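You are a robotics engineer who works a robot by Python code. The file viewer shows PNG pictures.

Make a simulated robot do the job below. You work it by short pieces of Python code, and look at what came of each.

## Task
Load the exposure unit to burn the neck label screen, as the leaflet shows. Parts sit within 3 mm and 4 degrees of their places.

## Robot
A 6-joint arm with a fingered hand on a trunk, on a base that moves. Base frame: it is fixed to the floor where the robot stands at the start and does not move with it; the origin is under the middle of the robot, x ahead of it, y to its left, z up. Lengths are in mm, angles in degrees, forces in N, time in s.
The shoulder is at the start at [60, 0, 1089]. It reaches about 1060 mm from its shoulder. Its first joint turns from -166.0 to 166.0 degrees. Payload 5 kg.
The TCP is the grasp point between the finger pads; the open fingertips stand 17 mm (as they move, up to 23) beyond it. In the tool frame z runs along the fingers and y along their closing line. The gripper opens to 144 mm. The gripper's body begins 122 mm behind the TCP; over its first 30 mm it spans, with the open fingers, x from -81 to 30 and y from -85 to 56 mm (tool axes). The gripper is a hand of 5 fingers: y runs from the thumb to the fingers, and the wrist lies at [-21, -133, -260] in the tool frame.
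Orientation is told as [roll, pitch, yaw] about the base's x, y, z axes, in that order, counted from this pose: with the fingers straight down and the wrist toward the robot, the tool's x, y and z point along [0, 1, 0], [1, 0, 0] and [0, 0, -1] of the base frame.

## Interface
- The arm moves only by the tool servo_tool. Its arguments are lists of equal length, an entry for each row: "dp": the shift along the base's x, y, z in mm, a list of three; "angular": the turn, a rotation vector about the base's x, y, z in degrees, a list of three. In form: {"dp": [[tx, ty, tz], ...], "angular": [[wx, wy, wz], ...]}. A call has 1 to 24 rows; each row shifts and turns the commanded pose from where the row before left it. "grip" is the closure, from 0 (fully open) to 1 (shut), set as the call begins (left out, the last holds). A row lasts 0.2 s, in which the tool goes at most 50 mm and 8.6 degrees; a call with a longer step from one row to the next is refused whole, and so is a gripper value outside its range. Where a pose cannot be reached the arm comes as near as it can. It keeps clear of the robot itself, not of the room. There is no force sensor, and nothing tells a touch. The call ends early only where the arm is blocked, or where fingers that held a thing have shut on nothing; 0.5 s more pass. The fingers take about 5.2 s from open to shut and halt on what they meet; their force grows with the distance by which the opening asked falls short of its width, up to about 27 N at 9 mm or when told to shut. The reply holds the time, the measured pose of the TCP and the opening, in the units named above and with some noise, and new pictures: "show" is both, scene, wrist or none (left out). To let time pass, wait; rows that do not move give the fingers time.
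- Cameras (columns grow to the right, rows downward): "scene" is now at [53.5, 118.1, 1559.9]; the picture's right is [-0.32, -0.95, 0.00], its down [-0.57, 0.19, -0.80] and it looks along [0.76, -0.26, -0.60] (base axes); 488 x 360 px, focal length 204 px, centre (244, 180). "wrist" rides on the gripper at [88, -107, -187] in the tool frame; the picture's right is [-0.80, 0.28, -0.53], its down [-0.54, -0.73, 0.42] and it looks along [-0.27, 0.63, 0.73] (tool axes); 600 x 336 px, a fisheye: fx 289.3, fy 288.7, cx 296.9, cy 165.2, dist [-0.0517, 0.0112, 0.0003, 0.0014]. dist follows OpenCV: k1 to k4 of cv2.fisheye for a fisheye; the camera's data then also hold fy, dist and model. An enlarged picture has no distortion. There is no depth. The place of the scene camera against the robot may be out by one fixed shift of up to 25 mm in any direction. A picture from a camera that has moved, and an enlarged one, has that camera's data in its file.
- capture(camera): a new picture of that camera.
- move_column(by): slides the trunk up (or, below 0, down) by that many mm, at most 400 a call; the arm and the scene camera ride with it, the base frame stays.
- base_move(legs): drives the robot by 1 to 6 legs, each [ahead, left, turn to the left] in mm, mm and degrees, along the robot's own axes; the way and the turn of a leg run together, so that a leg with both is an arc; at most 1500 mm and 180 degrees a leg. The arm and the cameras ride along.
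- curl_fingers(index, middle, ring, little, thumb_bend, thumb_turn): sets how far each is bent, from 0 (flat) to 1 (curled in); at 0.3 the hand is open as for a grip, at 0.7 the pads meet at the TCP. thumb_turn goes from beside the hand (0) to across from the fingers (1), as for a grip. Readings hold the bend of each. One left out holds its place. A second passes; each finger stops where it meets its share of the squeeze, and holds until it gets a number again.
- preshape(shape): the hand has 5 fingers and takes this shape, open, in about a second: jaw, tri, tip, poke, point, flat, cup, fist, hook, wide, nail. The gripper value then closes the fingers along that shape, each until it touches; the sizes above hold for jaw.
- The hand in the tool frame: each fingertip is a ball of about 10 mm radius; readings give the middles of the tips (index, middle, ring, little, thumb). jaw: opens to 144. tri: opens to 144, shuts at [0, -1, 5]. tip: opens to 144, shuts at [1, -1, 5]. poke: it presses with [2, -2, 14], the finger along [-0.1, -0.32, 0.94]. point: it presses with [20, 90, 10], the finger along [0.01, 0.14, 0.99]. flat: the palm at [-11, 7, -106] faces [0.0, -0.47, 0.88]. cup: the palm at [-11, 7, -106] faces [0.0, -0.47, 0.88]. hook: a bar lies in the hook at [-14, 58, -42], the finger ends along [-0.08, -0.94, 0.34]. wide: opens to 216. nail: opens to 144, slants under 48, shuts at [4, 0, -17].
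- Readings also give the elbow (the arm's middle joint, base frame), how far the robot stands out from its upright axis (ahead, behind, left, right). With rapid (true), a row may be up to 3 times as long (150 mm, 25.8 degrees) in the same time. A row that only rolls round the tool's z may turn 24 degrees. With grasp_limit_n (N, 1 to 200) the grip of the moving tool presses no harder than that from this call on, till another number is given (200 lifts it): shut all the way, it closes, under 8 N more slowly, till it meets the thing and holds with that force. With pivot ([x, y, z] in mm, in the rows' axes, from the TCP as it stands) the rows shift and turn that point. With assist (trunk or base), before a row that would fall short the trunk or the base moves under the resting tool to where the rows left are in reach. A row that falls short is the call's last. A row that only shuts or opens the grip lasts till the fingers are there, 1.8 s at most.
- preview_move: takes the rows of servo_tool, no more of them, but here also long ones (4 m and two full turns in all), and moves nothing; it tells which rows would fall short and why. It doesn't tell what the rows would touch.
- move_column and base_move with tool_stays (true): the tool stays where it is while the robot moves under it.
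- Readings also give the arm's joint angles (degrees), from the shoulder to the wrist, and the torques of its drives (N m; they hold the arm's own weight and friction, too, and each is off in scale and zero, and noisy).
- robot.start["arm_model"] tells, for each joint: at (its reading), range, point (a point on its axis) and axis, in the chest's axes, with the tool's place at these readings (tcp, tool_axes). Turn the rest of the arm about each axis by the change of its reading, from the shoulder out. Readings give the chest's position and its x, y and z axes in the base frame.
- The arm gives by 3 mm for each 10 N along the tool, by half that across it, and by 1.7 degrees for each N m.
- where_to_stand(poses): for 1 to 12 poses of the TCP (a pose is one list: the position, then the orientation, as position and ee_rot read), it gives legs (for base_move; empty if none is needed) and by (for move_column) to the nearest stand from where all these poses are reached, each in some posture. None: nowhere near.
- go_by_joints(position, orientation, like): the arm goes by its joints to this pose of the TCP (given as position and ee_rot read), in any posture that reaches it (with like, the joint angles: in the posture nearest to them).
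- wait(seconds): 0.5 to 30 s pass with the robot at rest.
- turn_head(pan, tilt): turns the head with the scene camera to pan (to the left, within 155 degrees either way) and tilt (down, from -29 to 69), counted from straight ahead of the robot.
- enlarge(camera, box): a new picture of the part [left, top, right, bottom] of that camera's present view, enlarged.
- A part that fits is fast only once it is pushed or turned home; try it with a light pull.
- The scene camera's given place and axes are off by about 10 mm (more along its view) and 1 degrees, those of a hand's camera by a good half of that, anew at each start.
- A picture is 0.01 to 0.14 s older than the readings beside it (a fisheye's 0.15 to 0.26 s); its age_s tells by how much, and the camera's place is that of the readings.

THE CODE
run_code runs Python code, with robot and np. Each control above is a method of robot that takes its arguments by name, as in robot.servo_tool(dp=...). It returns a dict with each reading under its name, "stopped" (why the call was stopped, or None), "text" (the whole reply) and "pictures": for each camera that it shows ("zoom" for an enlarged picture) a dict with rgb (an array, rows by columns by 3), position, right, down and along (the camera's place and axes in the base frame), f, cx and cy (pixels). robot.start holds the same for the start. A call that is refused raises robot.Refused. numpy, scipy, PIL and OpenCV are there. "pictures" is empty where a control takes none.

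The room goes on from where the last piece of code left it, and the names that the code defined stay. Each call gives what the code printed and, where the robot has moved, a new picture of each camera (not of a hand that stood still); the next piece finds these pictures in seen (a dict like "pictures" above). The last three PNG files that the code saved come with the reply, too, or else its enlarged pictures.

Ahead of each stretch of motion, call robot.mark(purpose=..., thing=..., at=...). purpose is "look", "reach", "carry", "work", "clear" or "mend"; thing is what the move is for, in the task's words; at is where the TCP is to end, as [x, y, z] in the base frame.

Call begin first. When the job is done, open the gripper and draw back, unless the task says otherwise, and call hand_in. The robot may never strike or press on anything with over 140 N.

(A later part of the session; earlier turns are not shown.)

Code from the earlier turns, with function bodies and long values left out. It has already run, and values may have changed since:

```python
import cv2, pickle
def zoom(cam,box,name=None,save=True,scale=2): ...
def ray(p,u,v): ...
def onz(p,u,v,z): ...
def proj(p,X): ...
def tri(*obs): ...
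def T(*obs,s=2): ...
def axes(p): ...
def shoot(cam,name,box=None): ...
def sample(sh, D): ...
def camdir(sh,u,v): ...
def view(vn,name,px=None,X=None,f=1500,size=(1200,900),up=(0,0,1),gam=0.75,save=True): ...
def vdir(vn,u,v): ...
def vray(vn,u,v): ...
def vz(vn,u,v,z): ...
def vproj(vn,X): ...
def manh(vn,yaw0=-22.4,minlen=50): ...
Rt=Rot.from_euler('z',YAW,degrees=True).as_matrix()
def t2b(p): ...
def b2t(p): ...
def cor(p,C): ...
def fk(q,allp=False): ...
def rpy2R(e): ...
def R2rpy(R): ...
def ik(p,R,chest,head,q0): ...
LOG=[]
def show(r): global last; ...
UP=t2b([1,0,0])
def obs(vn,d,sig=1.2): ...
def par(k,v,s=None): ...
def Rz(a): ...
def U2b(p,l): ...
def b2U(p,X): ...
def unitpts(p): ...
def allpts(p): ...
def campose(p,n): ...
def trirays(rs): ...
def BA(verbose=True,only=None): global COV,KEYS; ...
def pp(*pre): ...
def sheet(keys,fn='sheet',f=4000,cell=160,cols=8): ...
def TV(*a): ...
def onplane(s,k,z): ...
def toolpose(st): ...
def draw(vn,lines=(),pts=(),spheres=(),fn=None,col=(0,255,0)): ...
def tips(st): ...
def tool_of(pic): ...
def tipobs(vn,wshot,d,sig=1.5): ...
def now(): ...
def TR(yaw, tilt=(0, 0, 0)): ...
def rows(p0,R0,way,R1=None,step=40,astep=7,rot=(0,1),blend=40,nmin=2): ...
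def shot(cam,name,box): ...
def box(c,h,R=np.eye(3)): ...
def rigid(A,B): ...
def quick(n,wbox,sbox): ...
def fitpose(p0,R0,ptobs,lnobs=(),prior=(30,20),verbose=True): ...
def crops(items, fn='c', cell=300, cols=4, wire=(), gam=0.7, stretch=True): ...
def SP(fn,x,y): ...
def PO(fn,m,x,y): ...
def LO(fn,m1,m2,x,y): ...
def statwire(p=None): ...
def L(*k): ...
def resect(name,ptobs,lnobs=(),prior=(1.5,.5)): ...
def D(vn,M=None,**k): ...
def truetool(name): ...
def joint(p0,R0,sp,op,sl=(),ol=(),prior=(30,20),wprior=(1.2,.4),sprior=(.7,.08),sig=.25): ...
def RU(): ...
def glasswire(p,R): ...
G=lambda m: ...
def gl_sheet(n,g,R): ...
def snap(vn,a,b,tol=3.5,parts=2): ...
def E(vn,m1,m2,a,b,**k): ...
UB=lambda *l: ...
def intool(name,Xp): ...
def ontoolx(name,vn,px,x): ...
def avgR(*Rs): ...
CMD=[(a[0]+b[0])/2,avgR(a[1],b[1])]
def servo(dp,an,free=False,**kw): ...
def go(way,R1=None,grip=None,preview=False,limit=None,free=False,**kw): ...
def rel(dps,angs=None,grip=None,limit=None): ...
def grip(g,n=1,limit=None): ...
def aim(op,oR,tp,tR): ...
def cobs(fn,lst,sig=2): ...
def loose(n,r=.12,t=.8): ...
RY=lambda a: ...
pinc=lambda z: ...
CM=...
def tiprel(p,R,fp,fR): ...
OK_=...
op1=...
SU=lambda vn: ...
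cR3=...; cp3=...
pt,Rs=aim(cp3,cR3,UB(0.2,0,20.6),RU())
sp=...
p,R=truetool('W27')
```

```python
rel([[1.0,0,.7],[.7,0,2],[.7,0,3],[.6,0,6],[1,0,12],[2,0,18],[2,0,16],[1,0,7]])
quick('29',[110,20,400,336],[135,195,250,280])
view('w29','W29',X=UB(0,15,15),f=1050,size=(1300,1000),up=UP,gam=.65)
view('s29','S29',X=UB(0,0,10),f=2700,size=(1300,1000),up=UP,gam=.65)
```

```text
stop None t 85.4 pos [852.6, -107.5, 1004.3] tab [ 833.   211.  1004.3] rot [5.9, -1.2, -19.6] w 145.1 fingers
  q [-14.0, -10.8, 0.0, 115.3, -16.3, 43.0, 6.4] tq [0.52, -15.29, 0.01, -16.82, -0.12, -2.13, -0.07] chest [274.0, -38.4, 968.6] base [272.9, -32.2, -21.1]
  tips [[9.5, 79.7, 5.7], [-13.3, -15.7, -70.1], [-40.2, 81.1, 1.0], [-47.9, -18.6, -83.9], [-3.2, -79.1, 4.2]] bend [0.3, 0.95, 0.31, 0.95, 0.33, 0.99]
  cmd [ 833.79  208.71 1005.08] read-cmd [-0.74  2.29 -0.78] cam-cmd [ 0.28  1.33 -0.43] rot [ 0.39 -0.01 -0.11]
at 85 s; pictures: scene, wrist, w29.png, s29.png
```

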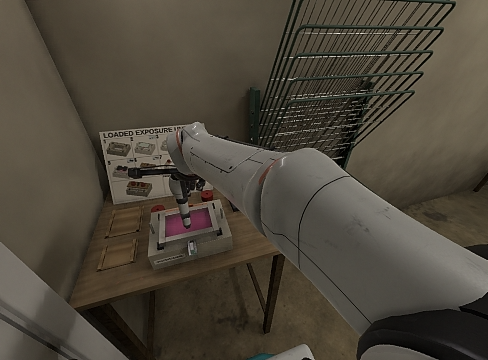

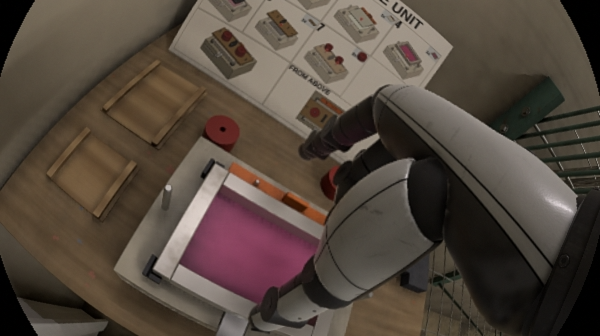

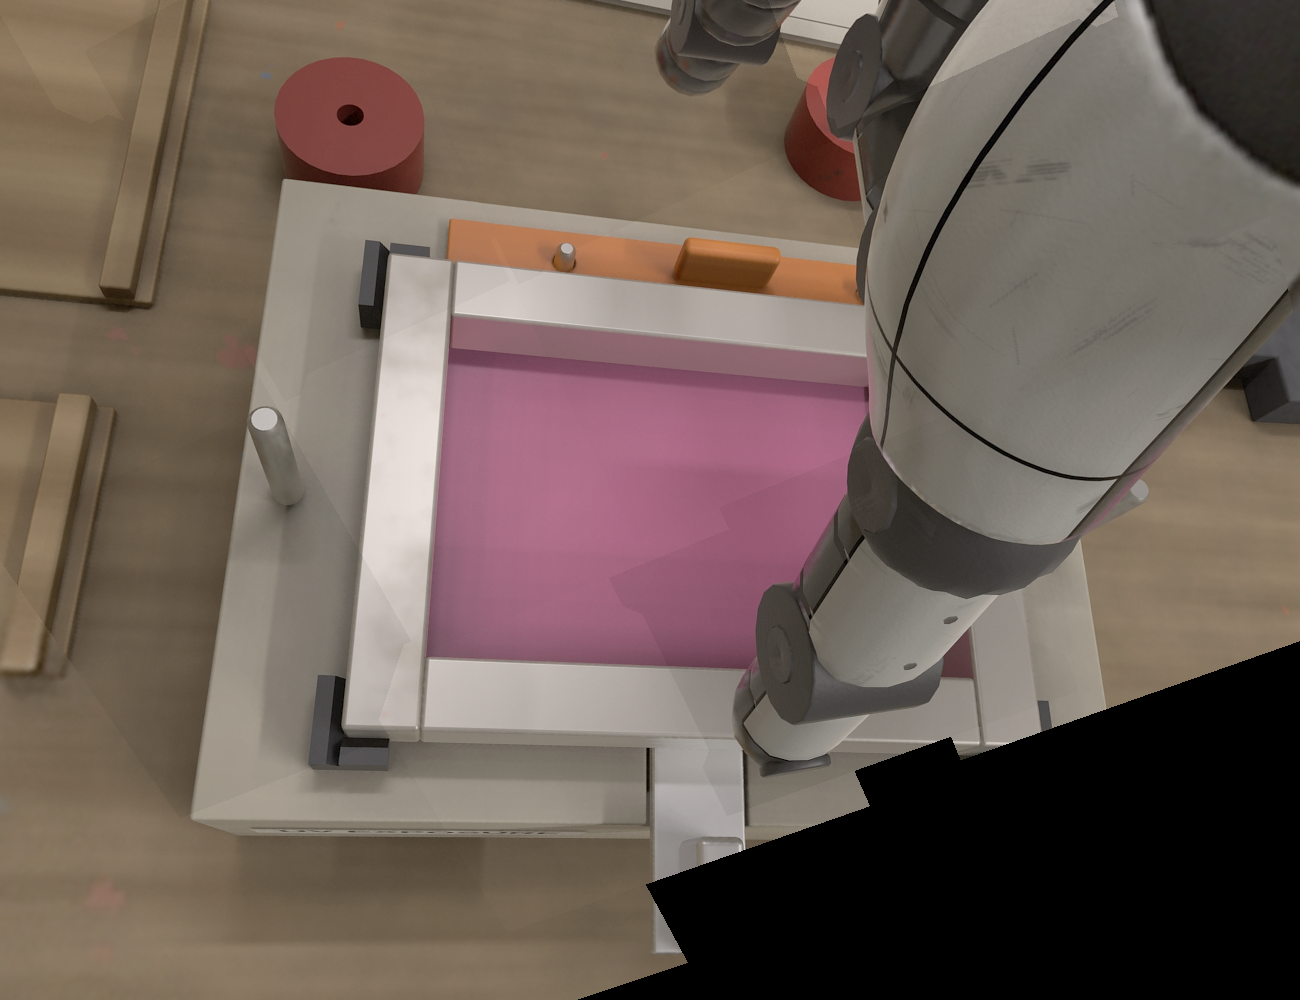

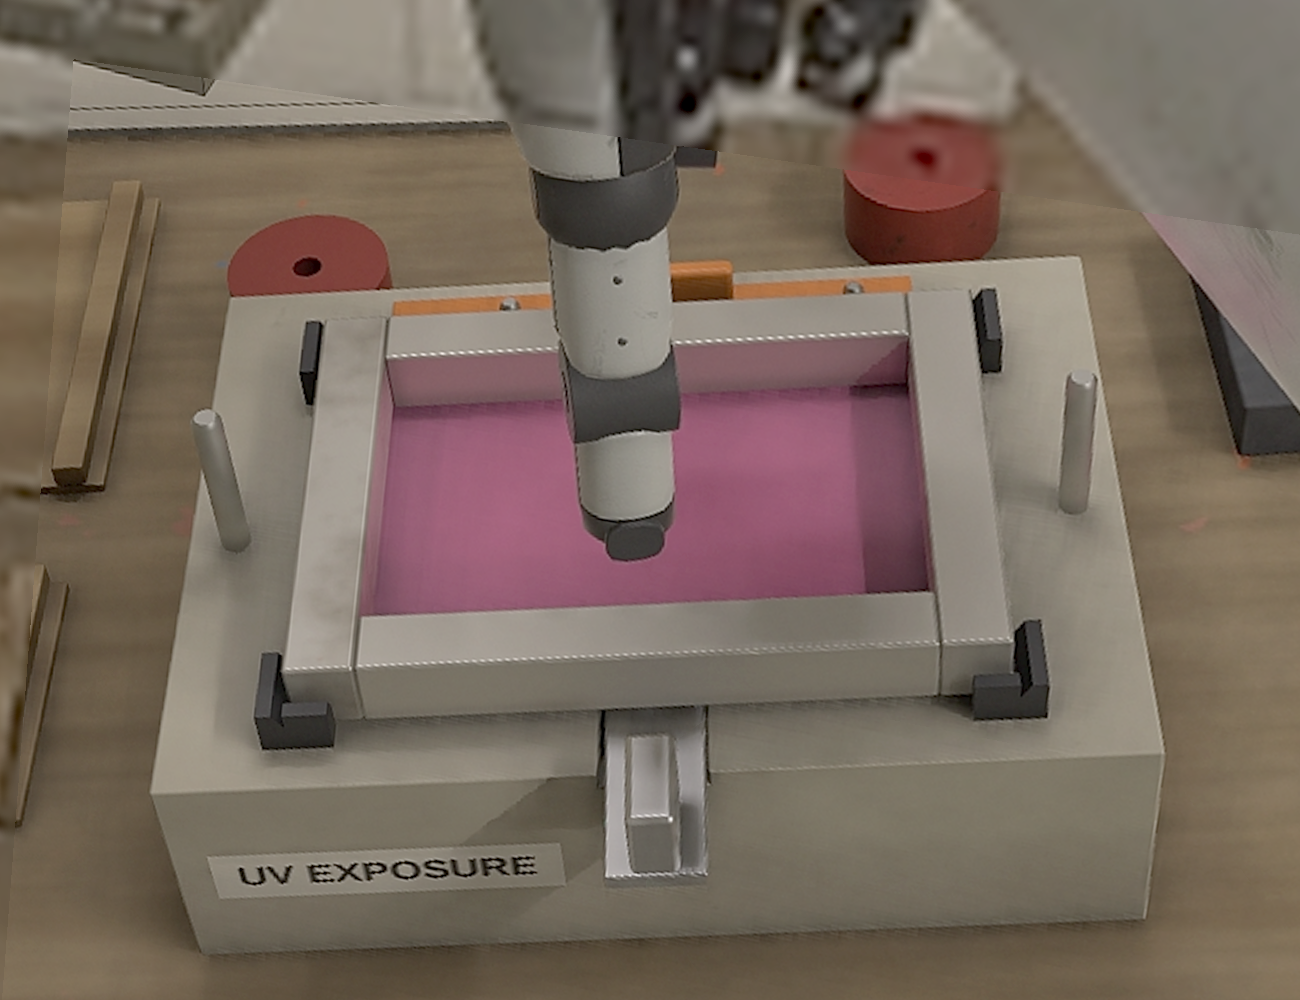

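```python
sp=D('w29',uFL=(192,819),uBL=(284,179),dowL=(264,419),dowR=(1140,489),WL=(350,115),pinL=(567,248))+SU('s29')+D('s29',uBR=(1080,256),dowR=(1083,377))
scp,scR=joint(UB(0,0,21),RU(),sp,D('w29',CM,cFL=(342,726),cBL=(389,253),ciFL=(429,657),ciBL=(454,315),ciFR=(974,679))+D('s29',CM,cFL=(284,670),cBL=(326,320),cBR=(971,289),ciFL=(359,617),ciBL=(387,358),cFR=(1012,639),ciFR=(934,591),ciBR=(907,332)),wprior=(1,.15),prior=(20,10))
p,R=truetool('W29');print(b2t(p),R2rpy(R),b2t(CMD[0]),R2rpy(CMD[1]));CMD[0],CMD[1]=p,R
oa=2.1;oR=Rt@Rz(oa);opos=op1.copy();opos[2]=869.6
tg=opos+[0,0,32]
robot.mark(purpose='reach',thing='foam pad, by its waist',at=opos.tolist())
show(robot.preshape(shape='tip'))
go([t2b([950,-32,1000]),tg],TR(oa),grip=.53,step=30,blend=60,free=True)
quick('30',[130,20,400,336],[190,160,290,240])
view('w30','W30',X=opos+t2b([0,40,0]),f=900,size=(1300,1000),up=UP,gam=.6);_=draw('w30',pts=[opos+oR@OK_[k] for k in OK_],spheres=[(t,10) for t in tips(LOG[-1])[[0,4]]])
view('s30','S30',X=opos+t2b([0,40,0]),f=3200,size=(1200,900),up=UP,gam=.6);_=draw('s30',pts=[opos+oR@OK_[k] for k in OK_])
```

```text
S29 shift [-0.59  0.15  0.57  0.    0.06 -0.02]
W29 shift [-1.12  0.97  0.51  0.   -0.04 -0.05]
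pose [822.12 204.86 939.54] in unit [-0.38  0.38 21.25] rpy [-0.07  0.02 -0.1 ] sd [0.23 0.11 0.3  0.13 0.14 0.08]
 res [0.3 0.1 0.3 0.1 0.3 0.1 0.3 0.2 0.5 0.3 0.3 0.2 0.2 0.2 0.3 0.4 0.7 0.6
 0.2 0.4 0.3 0.5 0.4 0.5 0.3 0.2 0.9] []
[ 833.03  210.93 1005.22] [  5.94  -1.2  -19.74] [ 833.79  208.71 1005.08] [  5.53  -1.16 -19.53]
stop None t 86.3 pos [852.5, -107.5, 1004.3] tab [ 832.9  211.  1004.3] rot [5.9, -1.2, -19.6] w 135.9 tip
  q [-14.0, -10.8, 0.0, 115.3, -16.3, 43.0, 6.5] tq [0.78, -15.47, 0.88, -17.14, -0.1, -2.05, -0.09] chest [274.0, -38.4, 968.6] base [272.9, -32.2, -21.1]
  tips [[1.1, 80.5, 4.2], [-12.3, -5.1, -67.3], [-36.3, -10.7, -73.5], [-52.3, -12.6, -88.2], [0.3, -81.3, 2.5]] bend [0.3, 0.93, 0.93, 0.96, 0.34, 0.98]
stop None t 90.0 pos [874.2, -386.8, 900.3] tab [955.1 -41.2 900.3] rot [-0.1, -0.1, -19.3] w 66.6 tip
  q [15.3, 13.9, 0.0, 101.5, 11.7, 35.1, -40.9] tq [0.37, -25.48, 0.27, -16.09, 0.57, -1.49, 0.05] chest [274.3, -39.1, 968.6] base [272.9, -32.2, -21.1]
  tips [[-0.1, 44.2, 6.0], [-12.3, -5.1, -67.3], [-34.3, -9.7, -79.5], [-51.4, -10.8, -88.4], [0.2, -46.1, 6.0]] bend [0.51, 0.93, 0.95, 0.96, 0.52, 1.0]
  cmd [954.21 -39.35 901.6 ] read-cmd [ 0.85 -1.81 -1.3 ] cam-cmd [ 0.31 -2.2  -0.28] rot [-0.06 -0.03  0.02]
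at 90 s; pictures: scene, wrist, w30.png, s30.png
```

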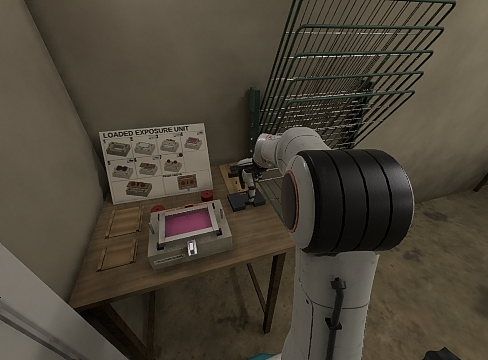

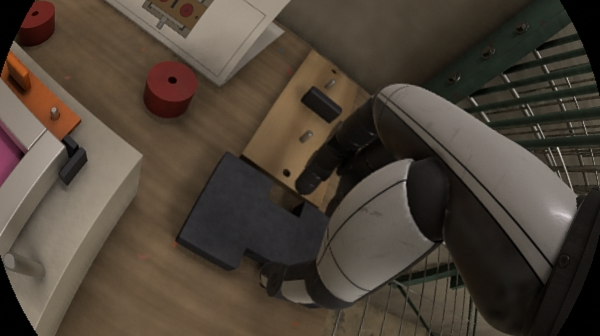

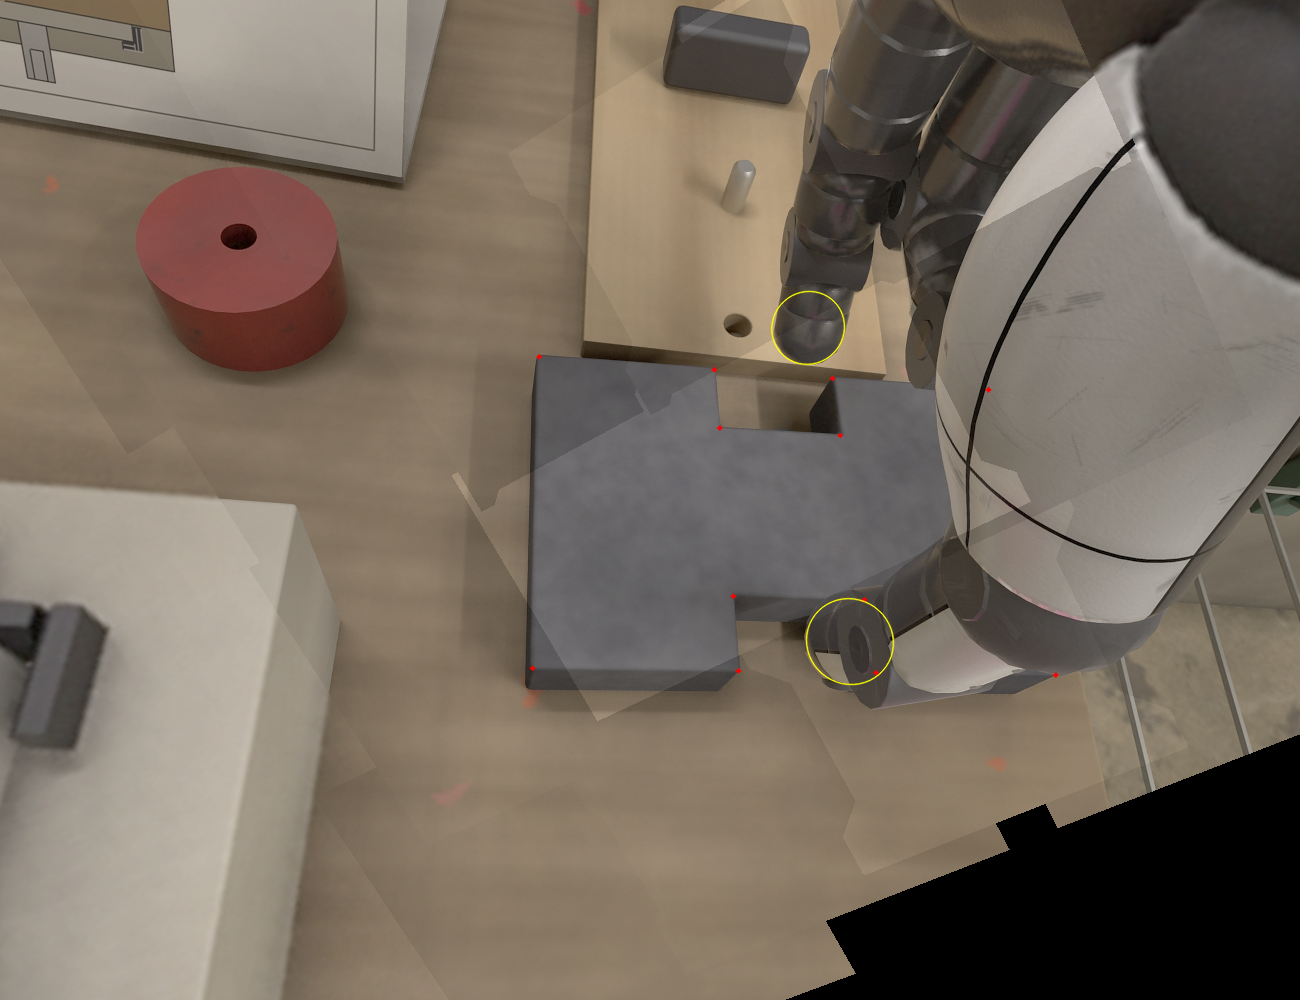

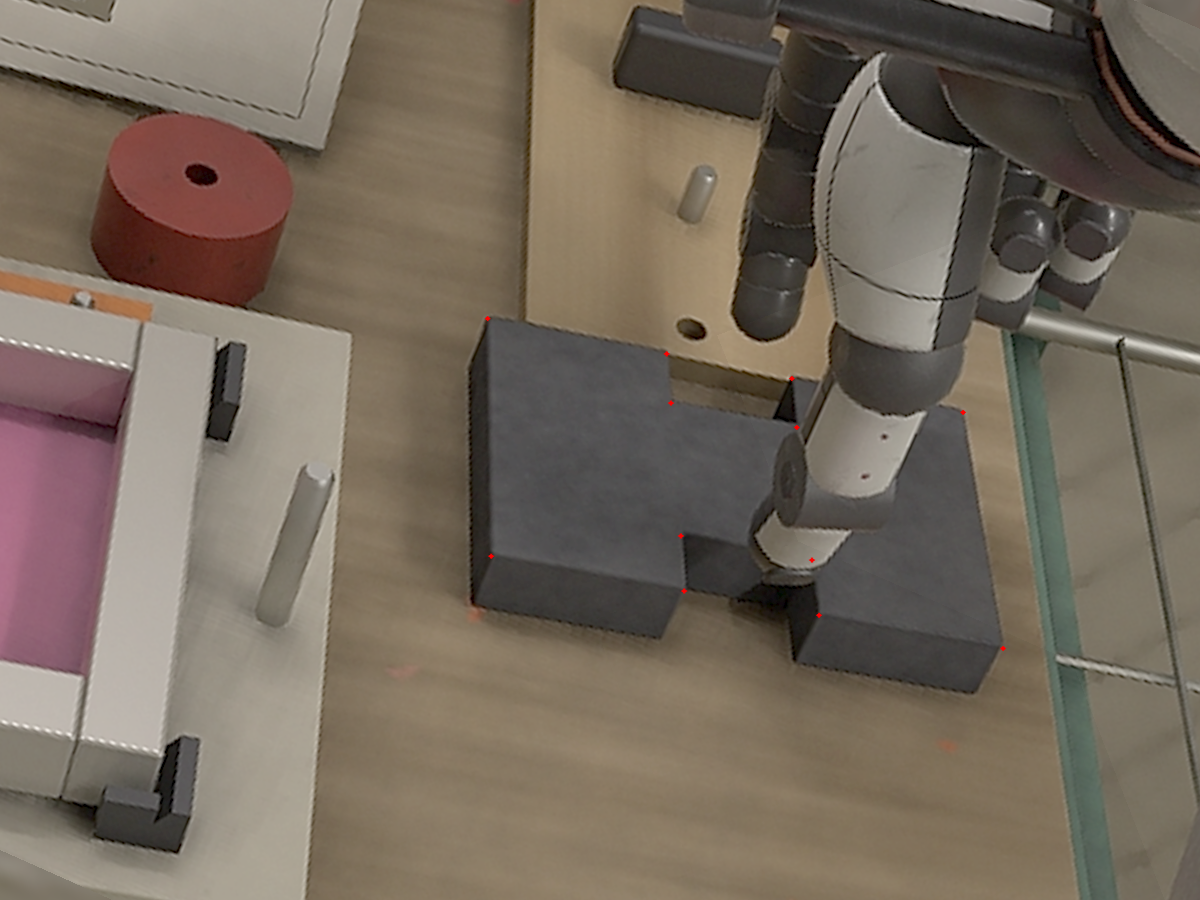

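```python
sp=D('w30',uBR=(295,505),WR=(238.5,236.5),bh1=(738,325),bp1=(745,165),lfR=(403,178),bFL=(584,341),bFR=(885,374))+D('s30',uBR=(352,332),WR=(201,174),bh1=(691.5,328.5),bp1=(706,171),dowR=(319,471))
op2,oR2=joint(opos,oR,sp,D('w30',OK_,oBL=(538,356),oFL=(533,669),omBL=(715,369),onBL=(720,428),onBR=(841,435),onFL=(733,597),omFL=(739,671),omBR=(834,378))+D('s30',OK_,oBL=(488,318),oFL=(491,555),onFL=(682,535),omFL=(685,589),oFR=(1003,646),oBR=(963,411),onBL=(672,402)),wprior=(1,.15))
p,R=truetool('W30');print(b2t(p),R2rpy(R),b2t(CMD[0]));CMD[0],CMD[1]=p,R
tg=op2+t2b([-.3,0,0]);tg[2]=871.3
r=go([tg],TR(oa),step=10)
assert np.linalg.norm(np.array(r['position'])-CMD[0])<3.5
grip(1.0,limit=9)
quick('31',[130,60,400,336],None)
view('w31','W31',X=opos+t2b([0,40,0]),f=900,size=(1300,1000),up=UP,gam=.6);_=draw('w31',pts=[op2+oR2@OK_[k] for k in OK_])
```

```text
S30 shift [-0.67 -0.11 -0.07  0.02  0.01 -0.  ]
W30 shift [ 0.08 -1.08 -0.6   0.23 -0.01  0.02]
pose [954.12 -39.49 869.32] in unit [ 131.42 -244.09  -48.98] rpy [-0.06 -0.    2.06] sd [0.31 0.15 0.38 0.16 0.17 0.09]
 res [0.4 0.1 0.1 0.4 0.7 0.3 0.2 0.4 0.4 0.1 0.1 0.1 0.4 0.2 0.2 0.1 0.  0.2
 0.1 0.2 0.1 0.2 0.2 0.1 0.2 0.2 0.2] []
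[954.67 -41.87 900.43] [  0.21   0.03 -19.24] [954.31 -39.68 901.47]
stop None t 91.6 pos [875.1, -384.8, 872.0] tab [955.2 -39.  872. ] rot [-0.5, 0.2, -19.1] w 66.6 tip
  q [14.8, 15.5, 0.0, 103.7, 13.8, 30.8, -41.2] tq [-0.02, -25.91, 0.55, -15.8, 0.6, -1.4, -0.06] chest [274.7, -38.4, 968.1] base [272.9, -32.2, -21.1]
  tips [[-0.1, 44.2, 6.0], [-12.3, -5.1, -67.3], [-34.3, -9.7, -79.5], [-51.4, -10.8, -88.4], [0.2, -46.1, 6.0]] bend [0.51, 0.93, 0.95, 0.96, 0.52, 1.0]
  cmd [953.82 -39.49 871.3 ] read-cmd [1.35 0.53 0.7 ] cam-cmd [ 0.2  -0.06 -0.57] rot [-0.52  0.21  0.16]
stop None t 93.1 pos [875.2, -384.8, 872.2] tab [955.3 -38.9 872.2] rot [-0.5, 0.1, -19.1] w 48.8 tip
  q [14.8, 15.4, 0.0, 103.7, 13.8, 30.8, -41.2] tq [0.51, -25.46, 0.29, -16.17, 0.62, -1.47, 0.0] chest [274.7, -38.5, 968.1] base [272.9, -32.2, -21.1]
  tips [[0.0, 34.1, 4.6], [-12.5, -6.5, -75.3], [-35.1, -10.6, -85.1], [-50.8, -9.2, -94.9], [0.6, -34.1, 4.6]] bend [0.56, 0.97, 0.98, 1.0, 0.57, 1.0]
  cmd [953.82 -39.49 871.3 ] read-cmd [1.44 0.56 0.9 ] cam-cmd [ 0.27 -0.09 -0.42] rot [-0.53  0.15  0.16]
at 93 s; pictures: scene, wrist, w31.png
```

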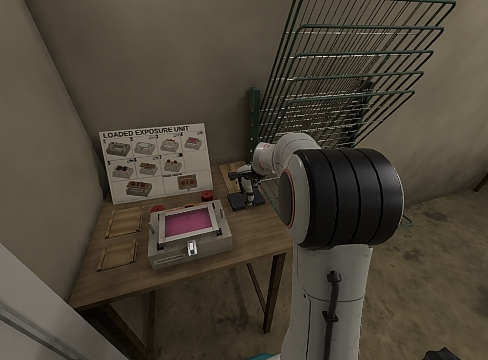

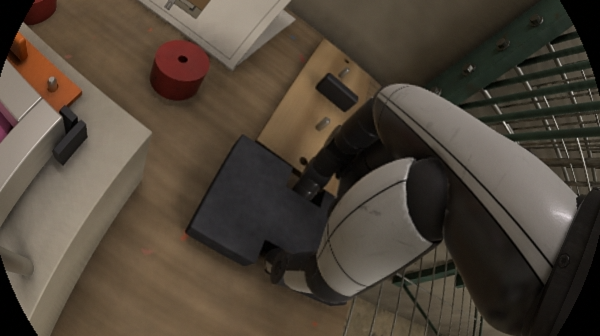

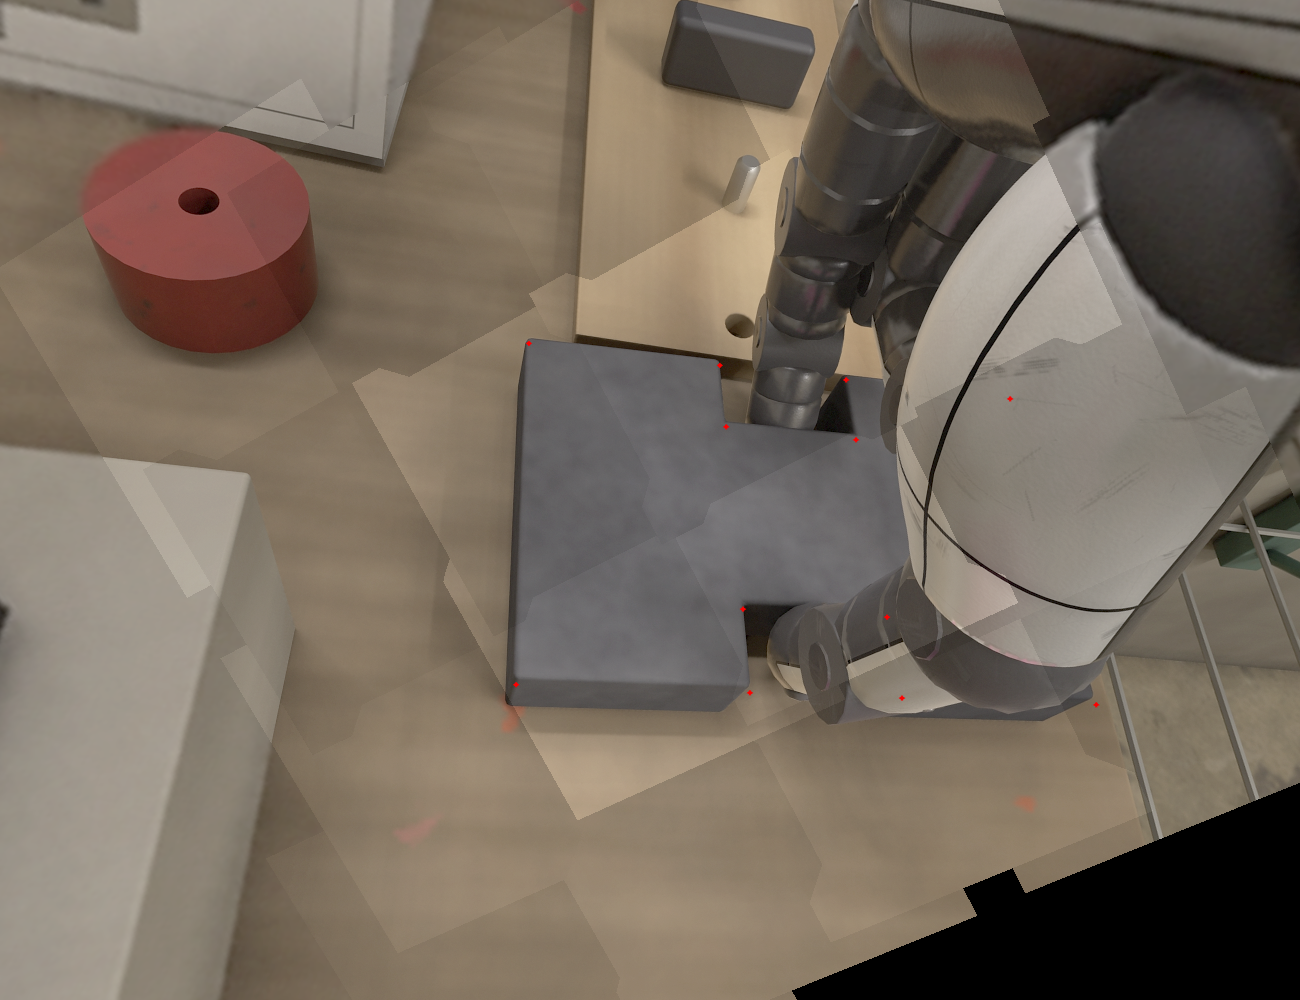

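```python
robot.mark(purpose='carry',thing='foam pad into the screen',at=UB(0,0,26).tolist())
go([CMD[0]+[0,0,14]],step=6)
quick('32',[130,60,400,336],[190,170,280,235])
view('w32','W32',X=opos+t2b([0,40,14]),f=900,size=(1300,1000),up=UP,gam=.6)
view('s32','S32',X=opos+t2b([0,40,0]),f=3200,size=(1200,900),up=UP,gam=.6)
```

```text
stop None t 94.4 pos [875.9, -384.5, 885.6] tab [955.8 -38.4 885.6] rot [-0.5, 0.1, -19.1] w 48.7 tip
  q [14.8, 14.6, 0.0, 102.9, 12.2, 32.7, -40.4] tq [0.21, -25.16, 0.85, -16.48, 0.6, -1.42, 0.01] chest [274.7, -38.4, 968.1] base [272.9, -32.2, -21.1]
  tips [[0.0, 34.1, 4.6], [-12.3, -2.9, -82.2], [-36.0, -6.6, -93.3], [-53.1, -7.0, -99.9], [0.6, -34.1, 4.6]] bend [0.56, 1.0, 1.0, 1.0, 0.57, 1.0]
  cmd [953.82 -39.49 885.3 ] read-cmd [1.98 1.1  0.3 ] cam-cmd [ 0.19  0.31 -0.33] rot [-0.52  0.15  0.16]
at 94 s; pictures: scene, wrist, w32.png, s32.png
```

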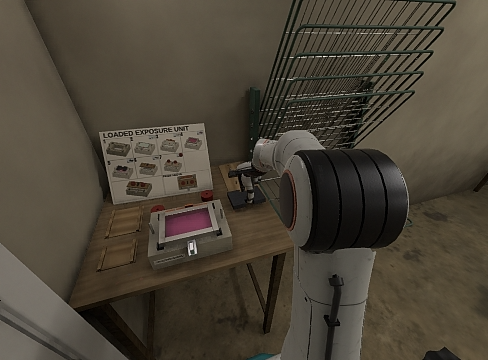

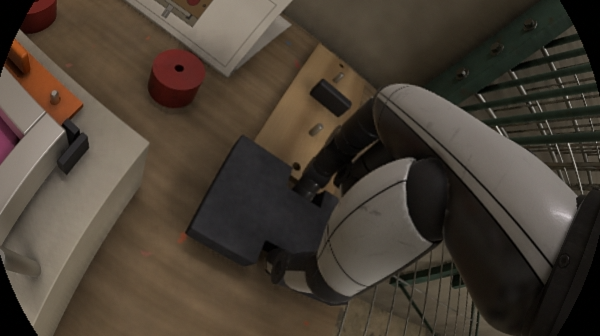

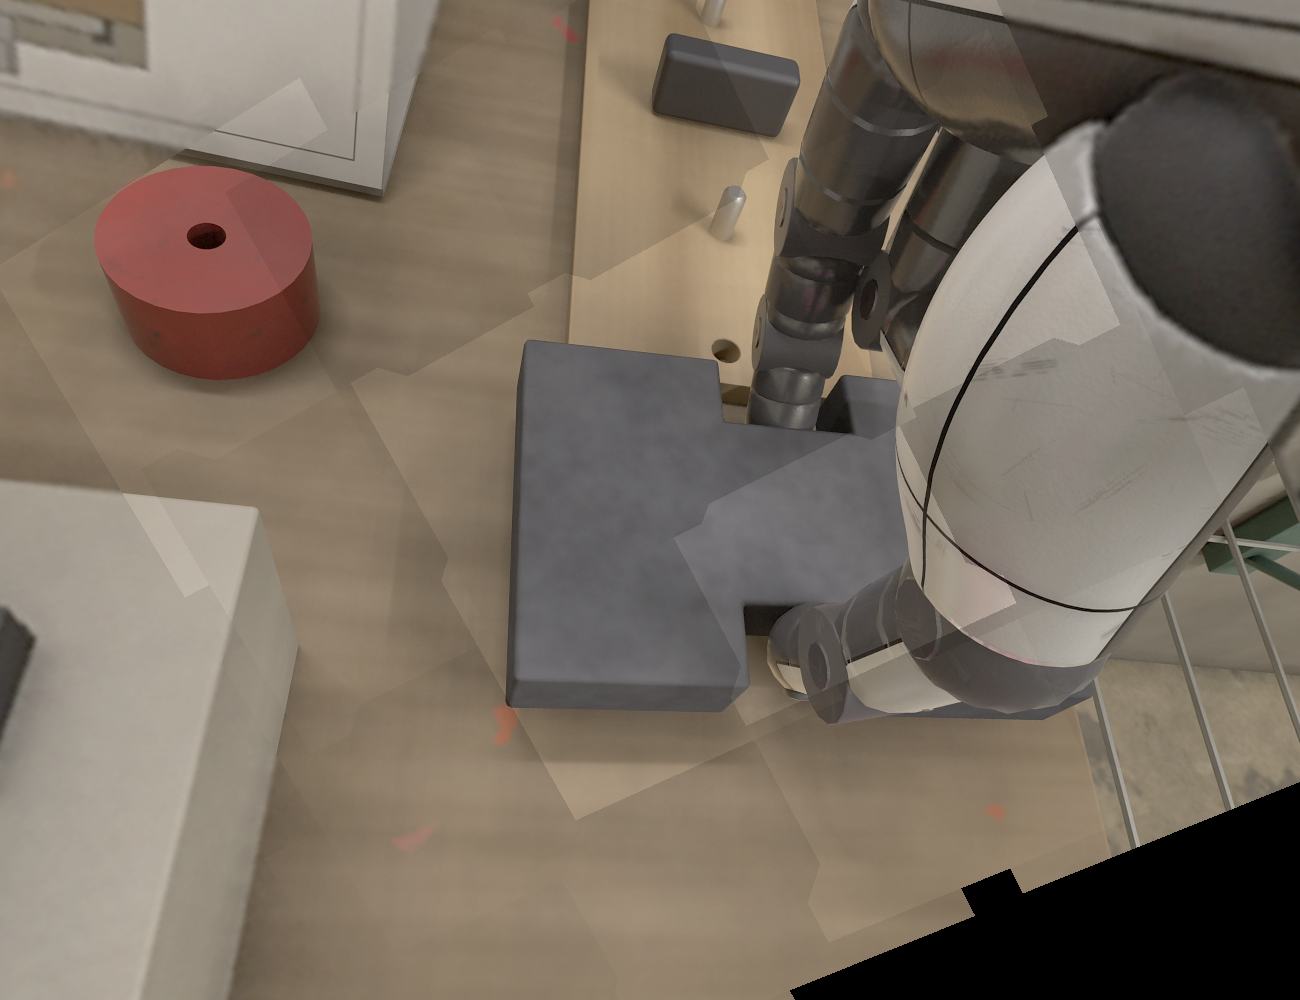

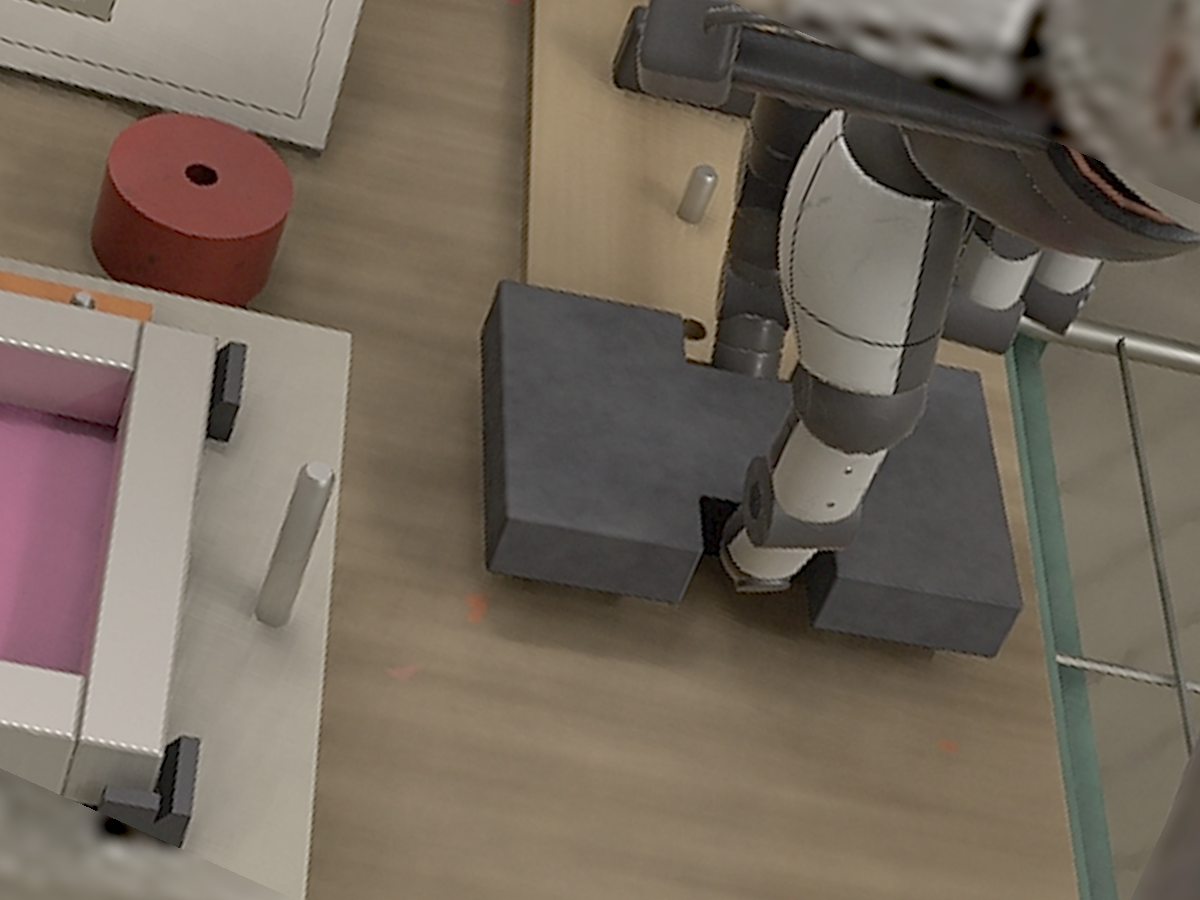

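```python
sp=D('w32',uBR=(258,508),WR=(206,236),bh1=(726,351),bp1=(735,191),lfR=(383,189))+D('s32',uBR=(352,332),WR=(201,174),bp1=(706,171),dowR=(319,471))
op3,oR3=joint(opos+[0,0,14],oR,sp,D('w32',OK_,oBL=(526,339),oFL=(514,681),omBL=(718,361),onBL=(724,422),onFL=(743,604),omFL=(749,686),omBR=(843,375))+D('s32',OK_,oBL=(502,279),oFL=(508,518),onFL=(701,495),omFL=(704,550),oFR=(1023,607),oBR=(980,372),onBL=(687,362)),wprior=(1,.15))
o33=scp+[0,0,26];pt,Ro=aim(op3,oR3,o33,RU()@Rz(-.1));print(b2t(pt),R2rpy(Ro))
go([t2b([950,-32,1005]),t2b([*b2t(pt)[:2],1005]),pt],Ro,step=27,blend=30,rot=(.1,.7))
quick('33',[110,60,400,336],[135,195,250,280])
view('w33','W33',X=UB(0,25,30),f=850,size=(1300,1000),up=UP,gam=.6)
view('s33','S33',X=UB(0,0,10),f=2700,size=(1300,1000),up=UP,gam=.6)
```

```text
S32 shift [-0.79 -0.08  0.1   0.04  0.01 -0.02]
W32 shift [-0.57 -1.2   0.03  0.13 -0.    0.05]
pose [954.84 -39.61 883.77] in unit [ 132.14 -244.2   -34.53] rpy [ 0.01 -0.04  2.5 ] sd [0.38 0.17 0.43 0.16 0.17 0.1 ]
 res [0.1 0.1 0.1 0.5 0.6 0.3 0.4 0.  0.2 0.1 0.4 0.2 0.  0.3 0.3 0.1 0.2 0.5
 0.5 0.2 0.5 0.1 0.2] []
[821.11 205.02 967.07] [ -0.01   0.04 -21.9 ]
stop None t 98.6 pos [840.3, -107.5, 965.7] tab [821.6 206.5 965.7] rot [-0.5, 0.3, -21.6] w 48.7 tip
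  q [-18.4, -9.6, 0.0, 118.5, -30.7, 43.6, 19.5] tq [0.76, -16.11, 0.19, -16.92, -0.67, -1.94, -0.05] chest [274.1, -38.3, 968.9] base [272.9, -32.2, -21.1]
  tips [[0.0, 34.1, 4.6], [-12.3, -2.9, -82.2], [-36.0, -6.6, -93.3], [-53.1, -7.0, -99.9], [0.6, -34.1, 4.6]] bend [0.56, 1.0, 1.0, 1.0, 0.57, 1.0]
  cmd [821.11 205.02 967.07] read-cmd [ 0.48  1.49 -1.37] cam-cmd [-0.46  0.91 -0.13] rot [-0.44  0.22  0.23]
at 99 s; pictures: scene, wrist, w33.png, s33.png
```

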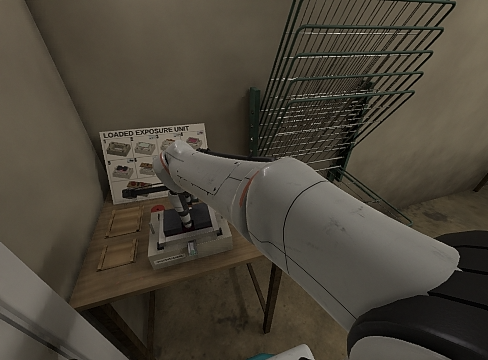

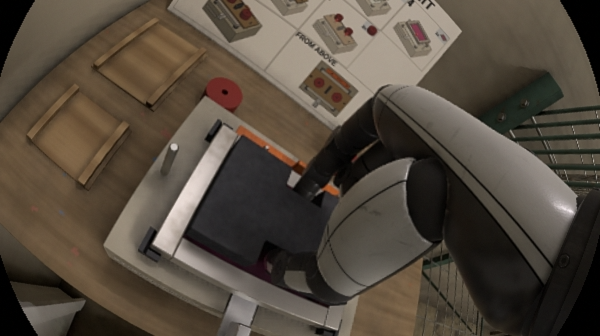

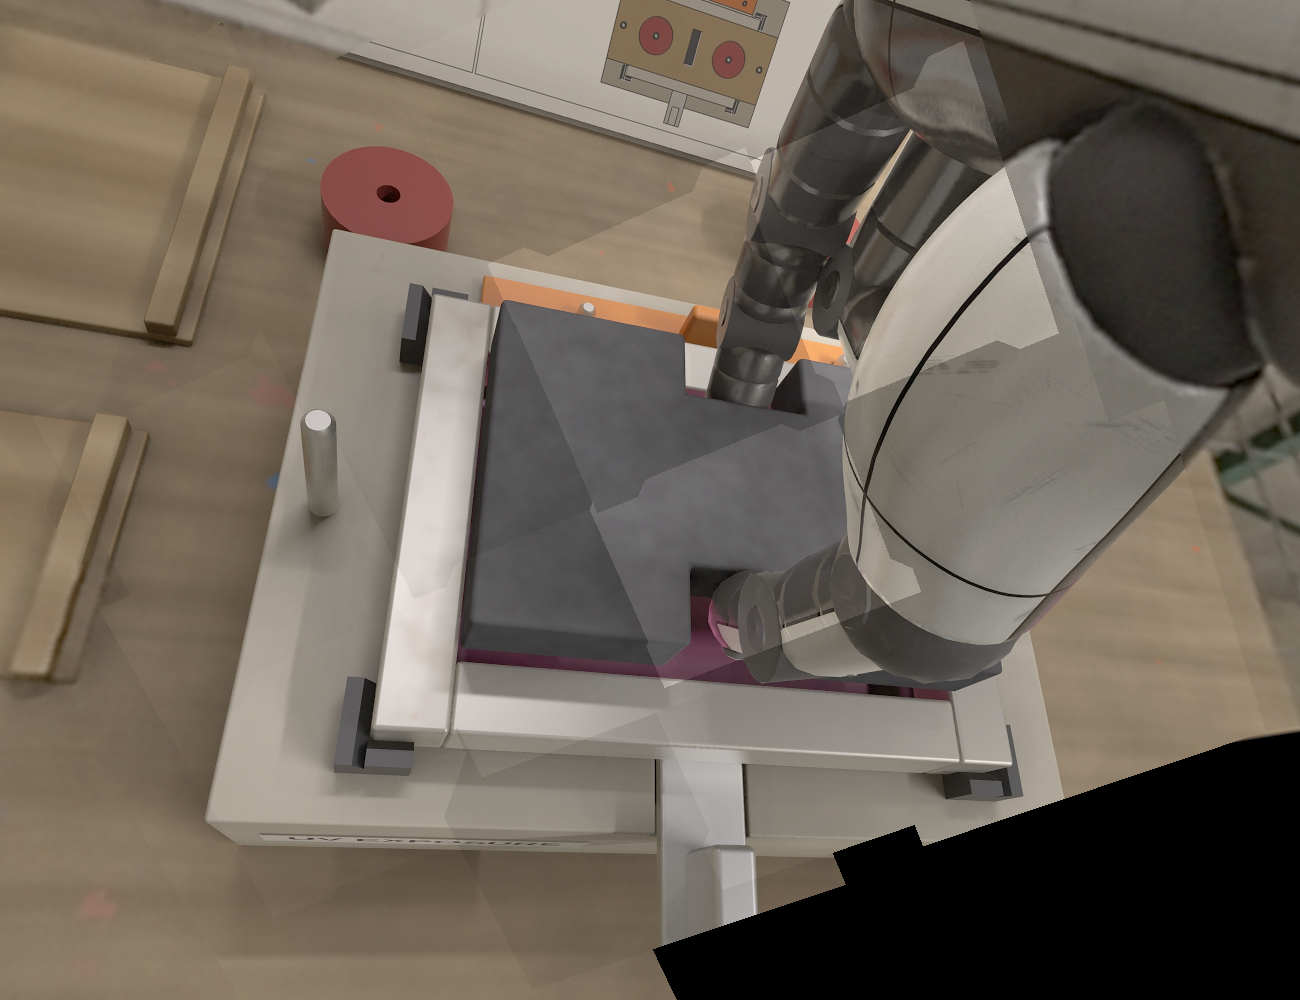

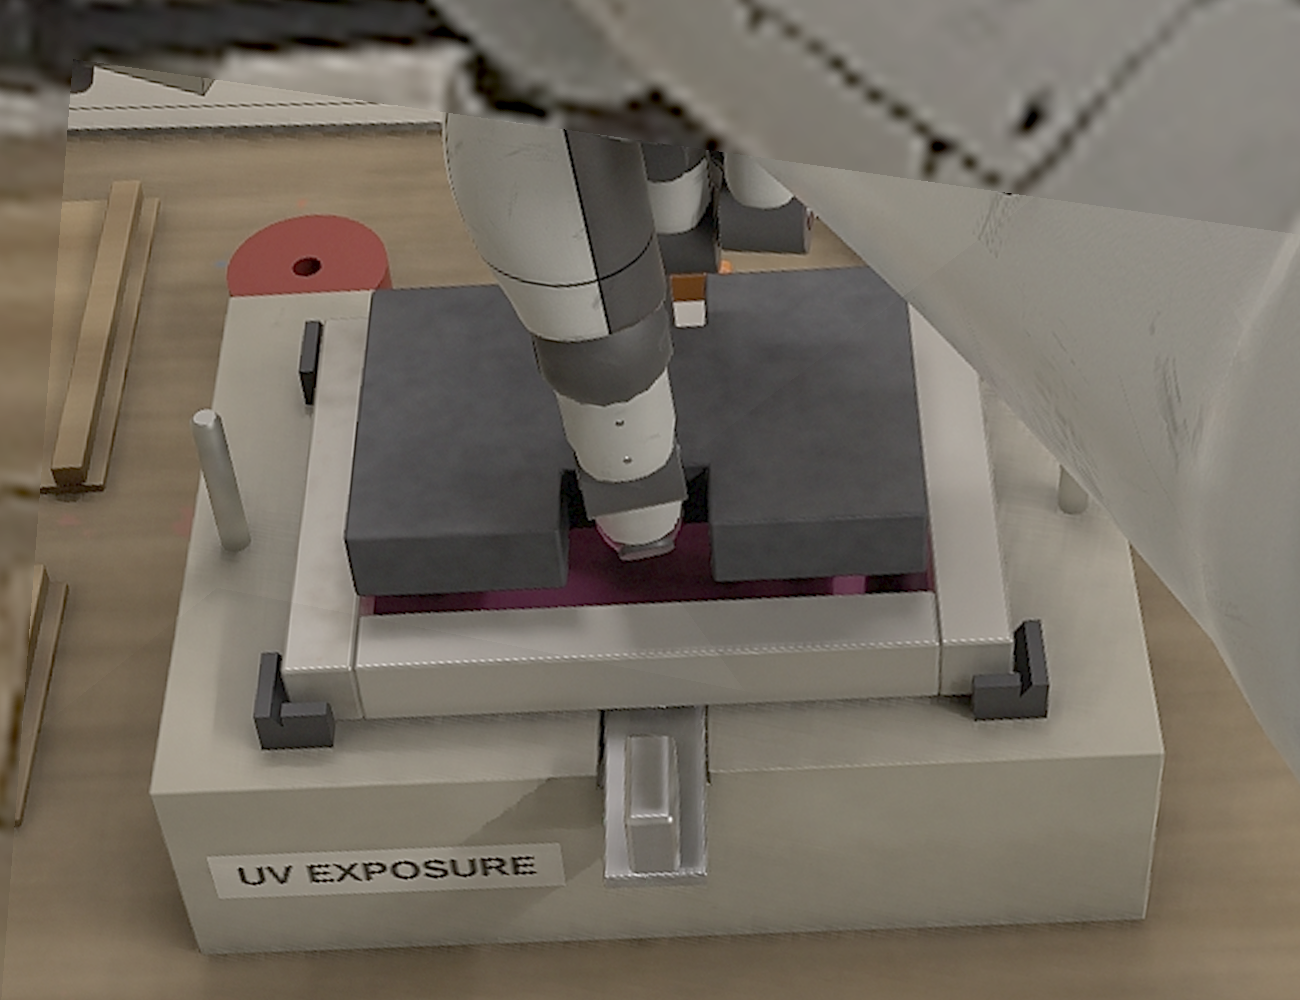

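```python
SC={k:scp+scR@np.array(v,float) for k,v in CM.items()}
sp=D('w33',uFL=(206,819),uBL=(334,229),dowL=(318,420),WL=(388.5,193.5),pinL=(588,307))+SU('s33')+D('w33',SC,cFL=(372,726),cBL=(434,294),ciFL=(457,661),ciFR=(951,700),cFR=(1011,764))+D('s33',SC,cFL=(284,670),ciFL=(359,617),cFR=(1012,639),ciFR=(934,591))
op4,oR4=joint(o33,RU(),sp,D('w33',OK_,oBL=(504,300),oFL=(469,624),omBL=(685,335),onBL=(686,396),onFL=(690,567),omFL=(690,642),omBR=(804,359),onBR=(807,415))+D('s33',OK_,oBL=(373,290),oFL=(345,540),onFL=(563,469),omFL=(560,530),omFR=(712,523),onFR=(709,465),oFR=(928,513),omBR=(706,275),onBR=(706,325)),wprior=(1,.15))
print('rel screen',(op4-scp)@scR)
for k in('oFL','oFR','oBL','oBR'): print(k,(op4+oR4@(np.array(OK_[k])+[0,0,-21])-scp)@scR)
p,R=truetool('W33');print(tiprel(p,R,op4,oR4))
```

```text
S33 shift [-0.61  0.28  0.75  0.02  0.07 -0.06]
W33 shift [ 0.19 -0.47  0.08 -0.03  0.04 -0.02]
pose [821.67 205.52 966.48] in unit [-0.83  1.03 48.18] rpy [-0.24  0.19 -0.27] sd [0.24 0.1  0.29 0.17 0.16 0.09]
 res [0.3 0.1 0.2 0.  0.3 0.2 0.3 0.4 0.3 0.2 0.3 0.3 0.2 0.4 0.2 0.4 0.4 0.4
 0.3 0.2 0.1 0.4 0.3 0.4 0.1 0.6 0.6 0.3 0.  0.1 0.7 0.4 0.  0.3 0.1 0.6
 0.4] []
rel screen [-0.46  0.62 26.94]
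oFL [-46.32  71.69   5.86]
oFR [-46.72 -70.31   6.28]
oBL [45.68 71.42  5.6 ]
oBR [ 45.28 -70.57   6.02]
[[ 33.1  -0.3  -4.1]
 [ -3.8 -12.2  82.8]
 [ -7.6 -35.9  93.9]
 [ -8.  -52.9 100.6]
 [-35.1   0.5  -4.1]]
at 99 s; pictures: none, as the robot has not moved
```

```python
pt,Ro=aim(op4,oR4,scp+scR@[.15,0,17.5],scR)
go([pt+[0,0,6],pt],Ro,step=3,blend=3,rot=(0,.5))
def inhand(a,b,pxs,f=1500):
    # shift (px at focal f) of patches of the held thing between two wrist shots
    out=[]
    for q in pxs:
        A=cv2.cvtColor(view('_a',a,px=q,f=f,size=(70,70),up=None,save=False)['rgb'],cv2.COLOR_RGB2GRAY);B=cv2.cvtColor(view('_b',b,px=q,f=f,size=(150,150),up=None,save=False)['rgb'],cv2.COLOR_RGB2GRAY)
        m=cv2.matchTemplate(B,A,cv2.TM_CCOEFF_NORMED);k=np.unravel_index(m.argmax(),m.shape);out.append((int(k[1]-40),int(k[0]-40),round(float(m.max()),2)))
    return out
quick('34',[110,60,400,336],[135,195,250,280])
view('w34','W34',X=UB(0,25,30),f=850,size=(1300,1000),up=UP,gam=.6)
view('s34','S34',X=UB(0,0,10),f=2700,size=(1300,1000),up=UP,gam=.6)
```

```text
stop None t 99.9 pos [838.5, -108.2, 958.9] tab [820.2 205.2 958.9] rot [-0.3, -0.1, -21.6] w 48.4 tip
  q [-18.3, -9.6, 0.0, 119.5, -30.9, 41.9, 20.7] tq [-0.36, -13.78, 0.26, -14.44, -0.53, -1.12, -0.07] chest [274.0, -38.3, 968.9] base [272.9, -32.2, -21.1]
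  tips [[0.0, 34.1, 4.6], [-12.3, -2.9, -82.2], [-35.1, -6.9, -93.1], [-53.1, -7.0, -99.9], [0.7, -34.0, 4.4]] bend [0.56, 1.0, 1.0, 1.0, 0.57, 1.0]
  cmd [821.72 204.39 957.63] read-cmd [-1.55  0.82  1.27] cam-cmd [-0.89 -0.34  3.67] rot [-0.52  0.01  0.07]
at 100 s; pictures: scene, wrist, w34.png, s34.png
```

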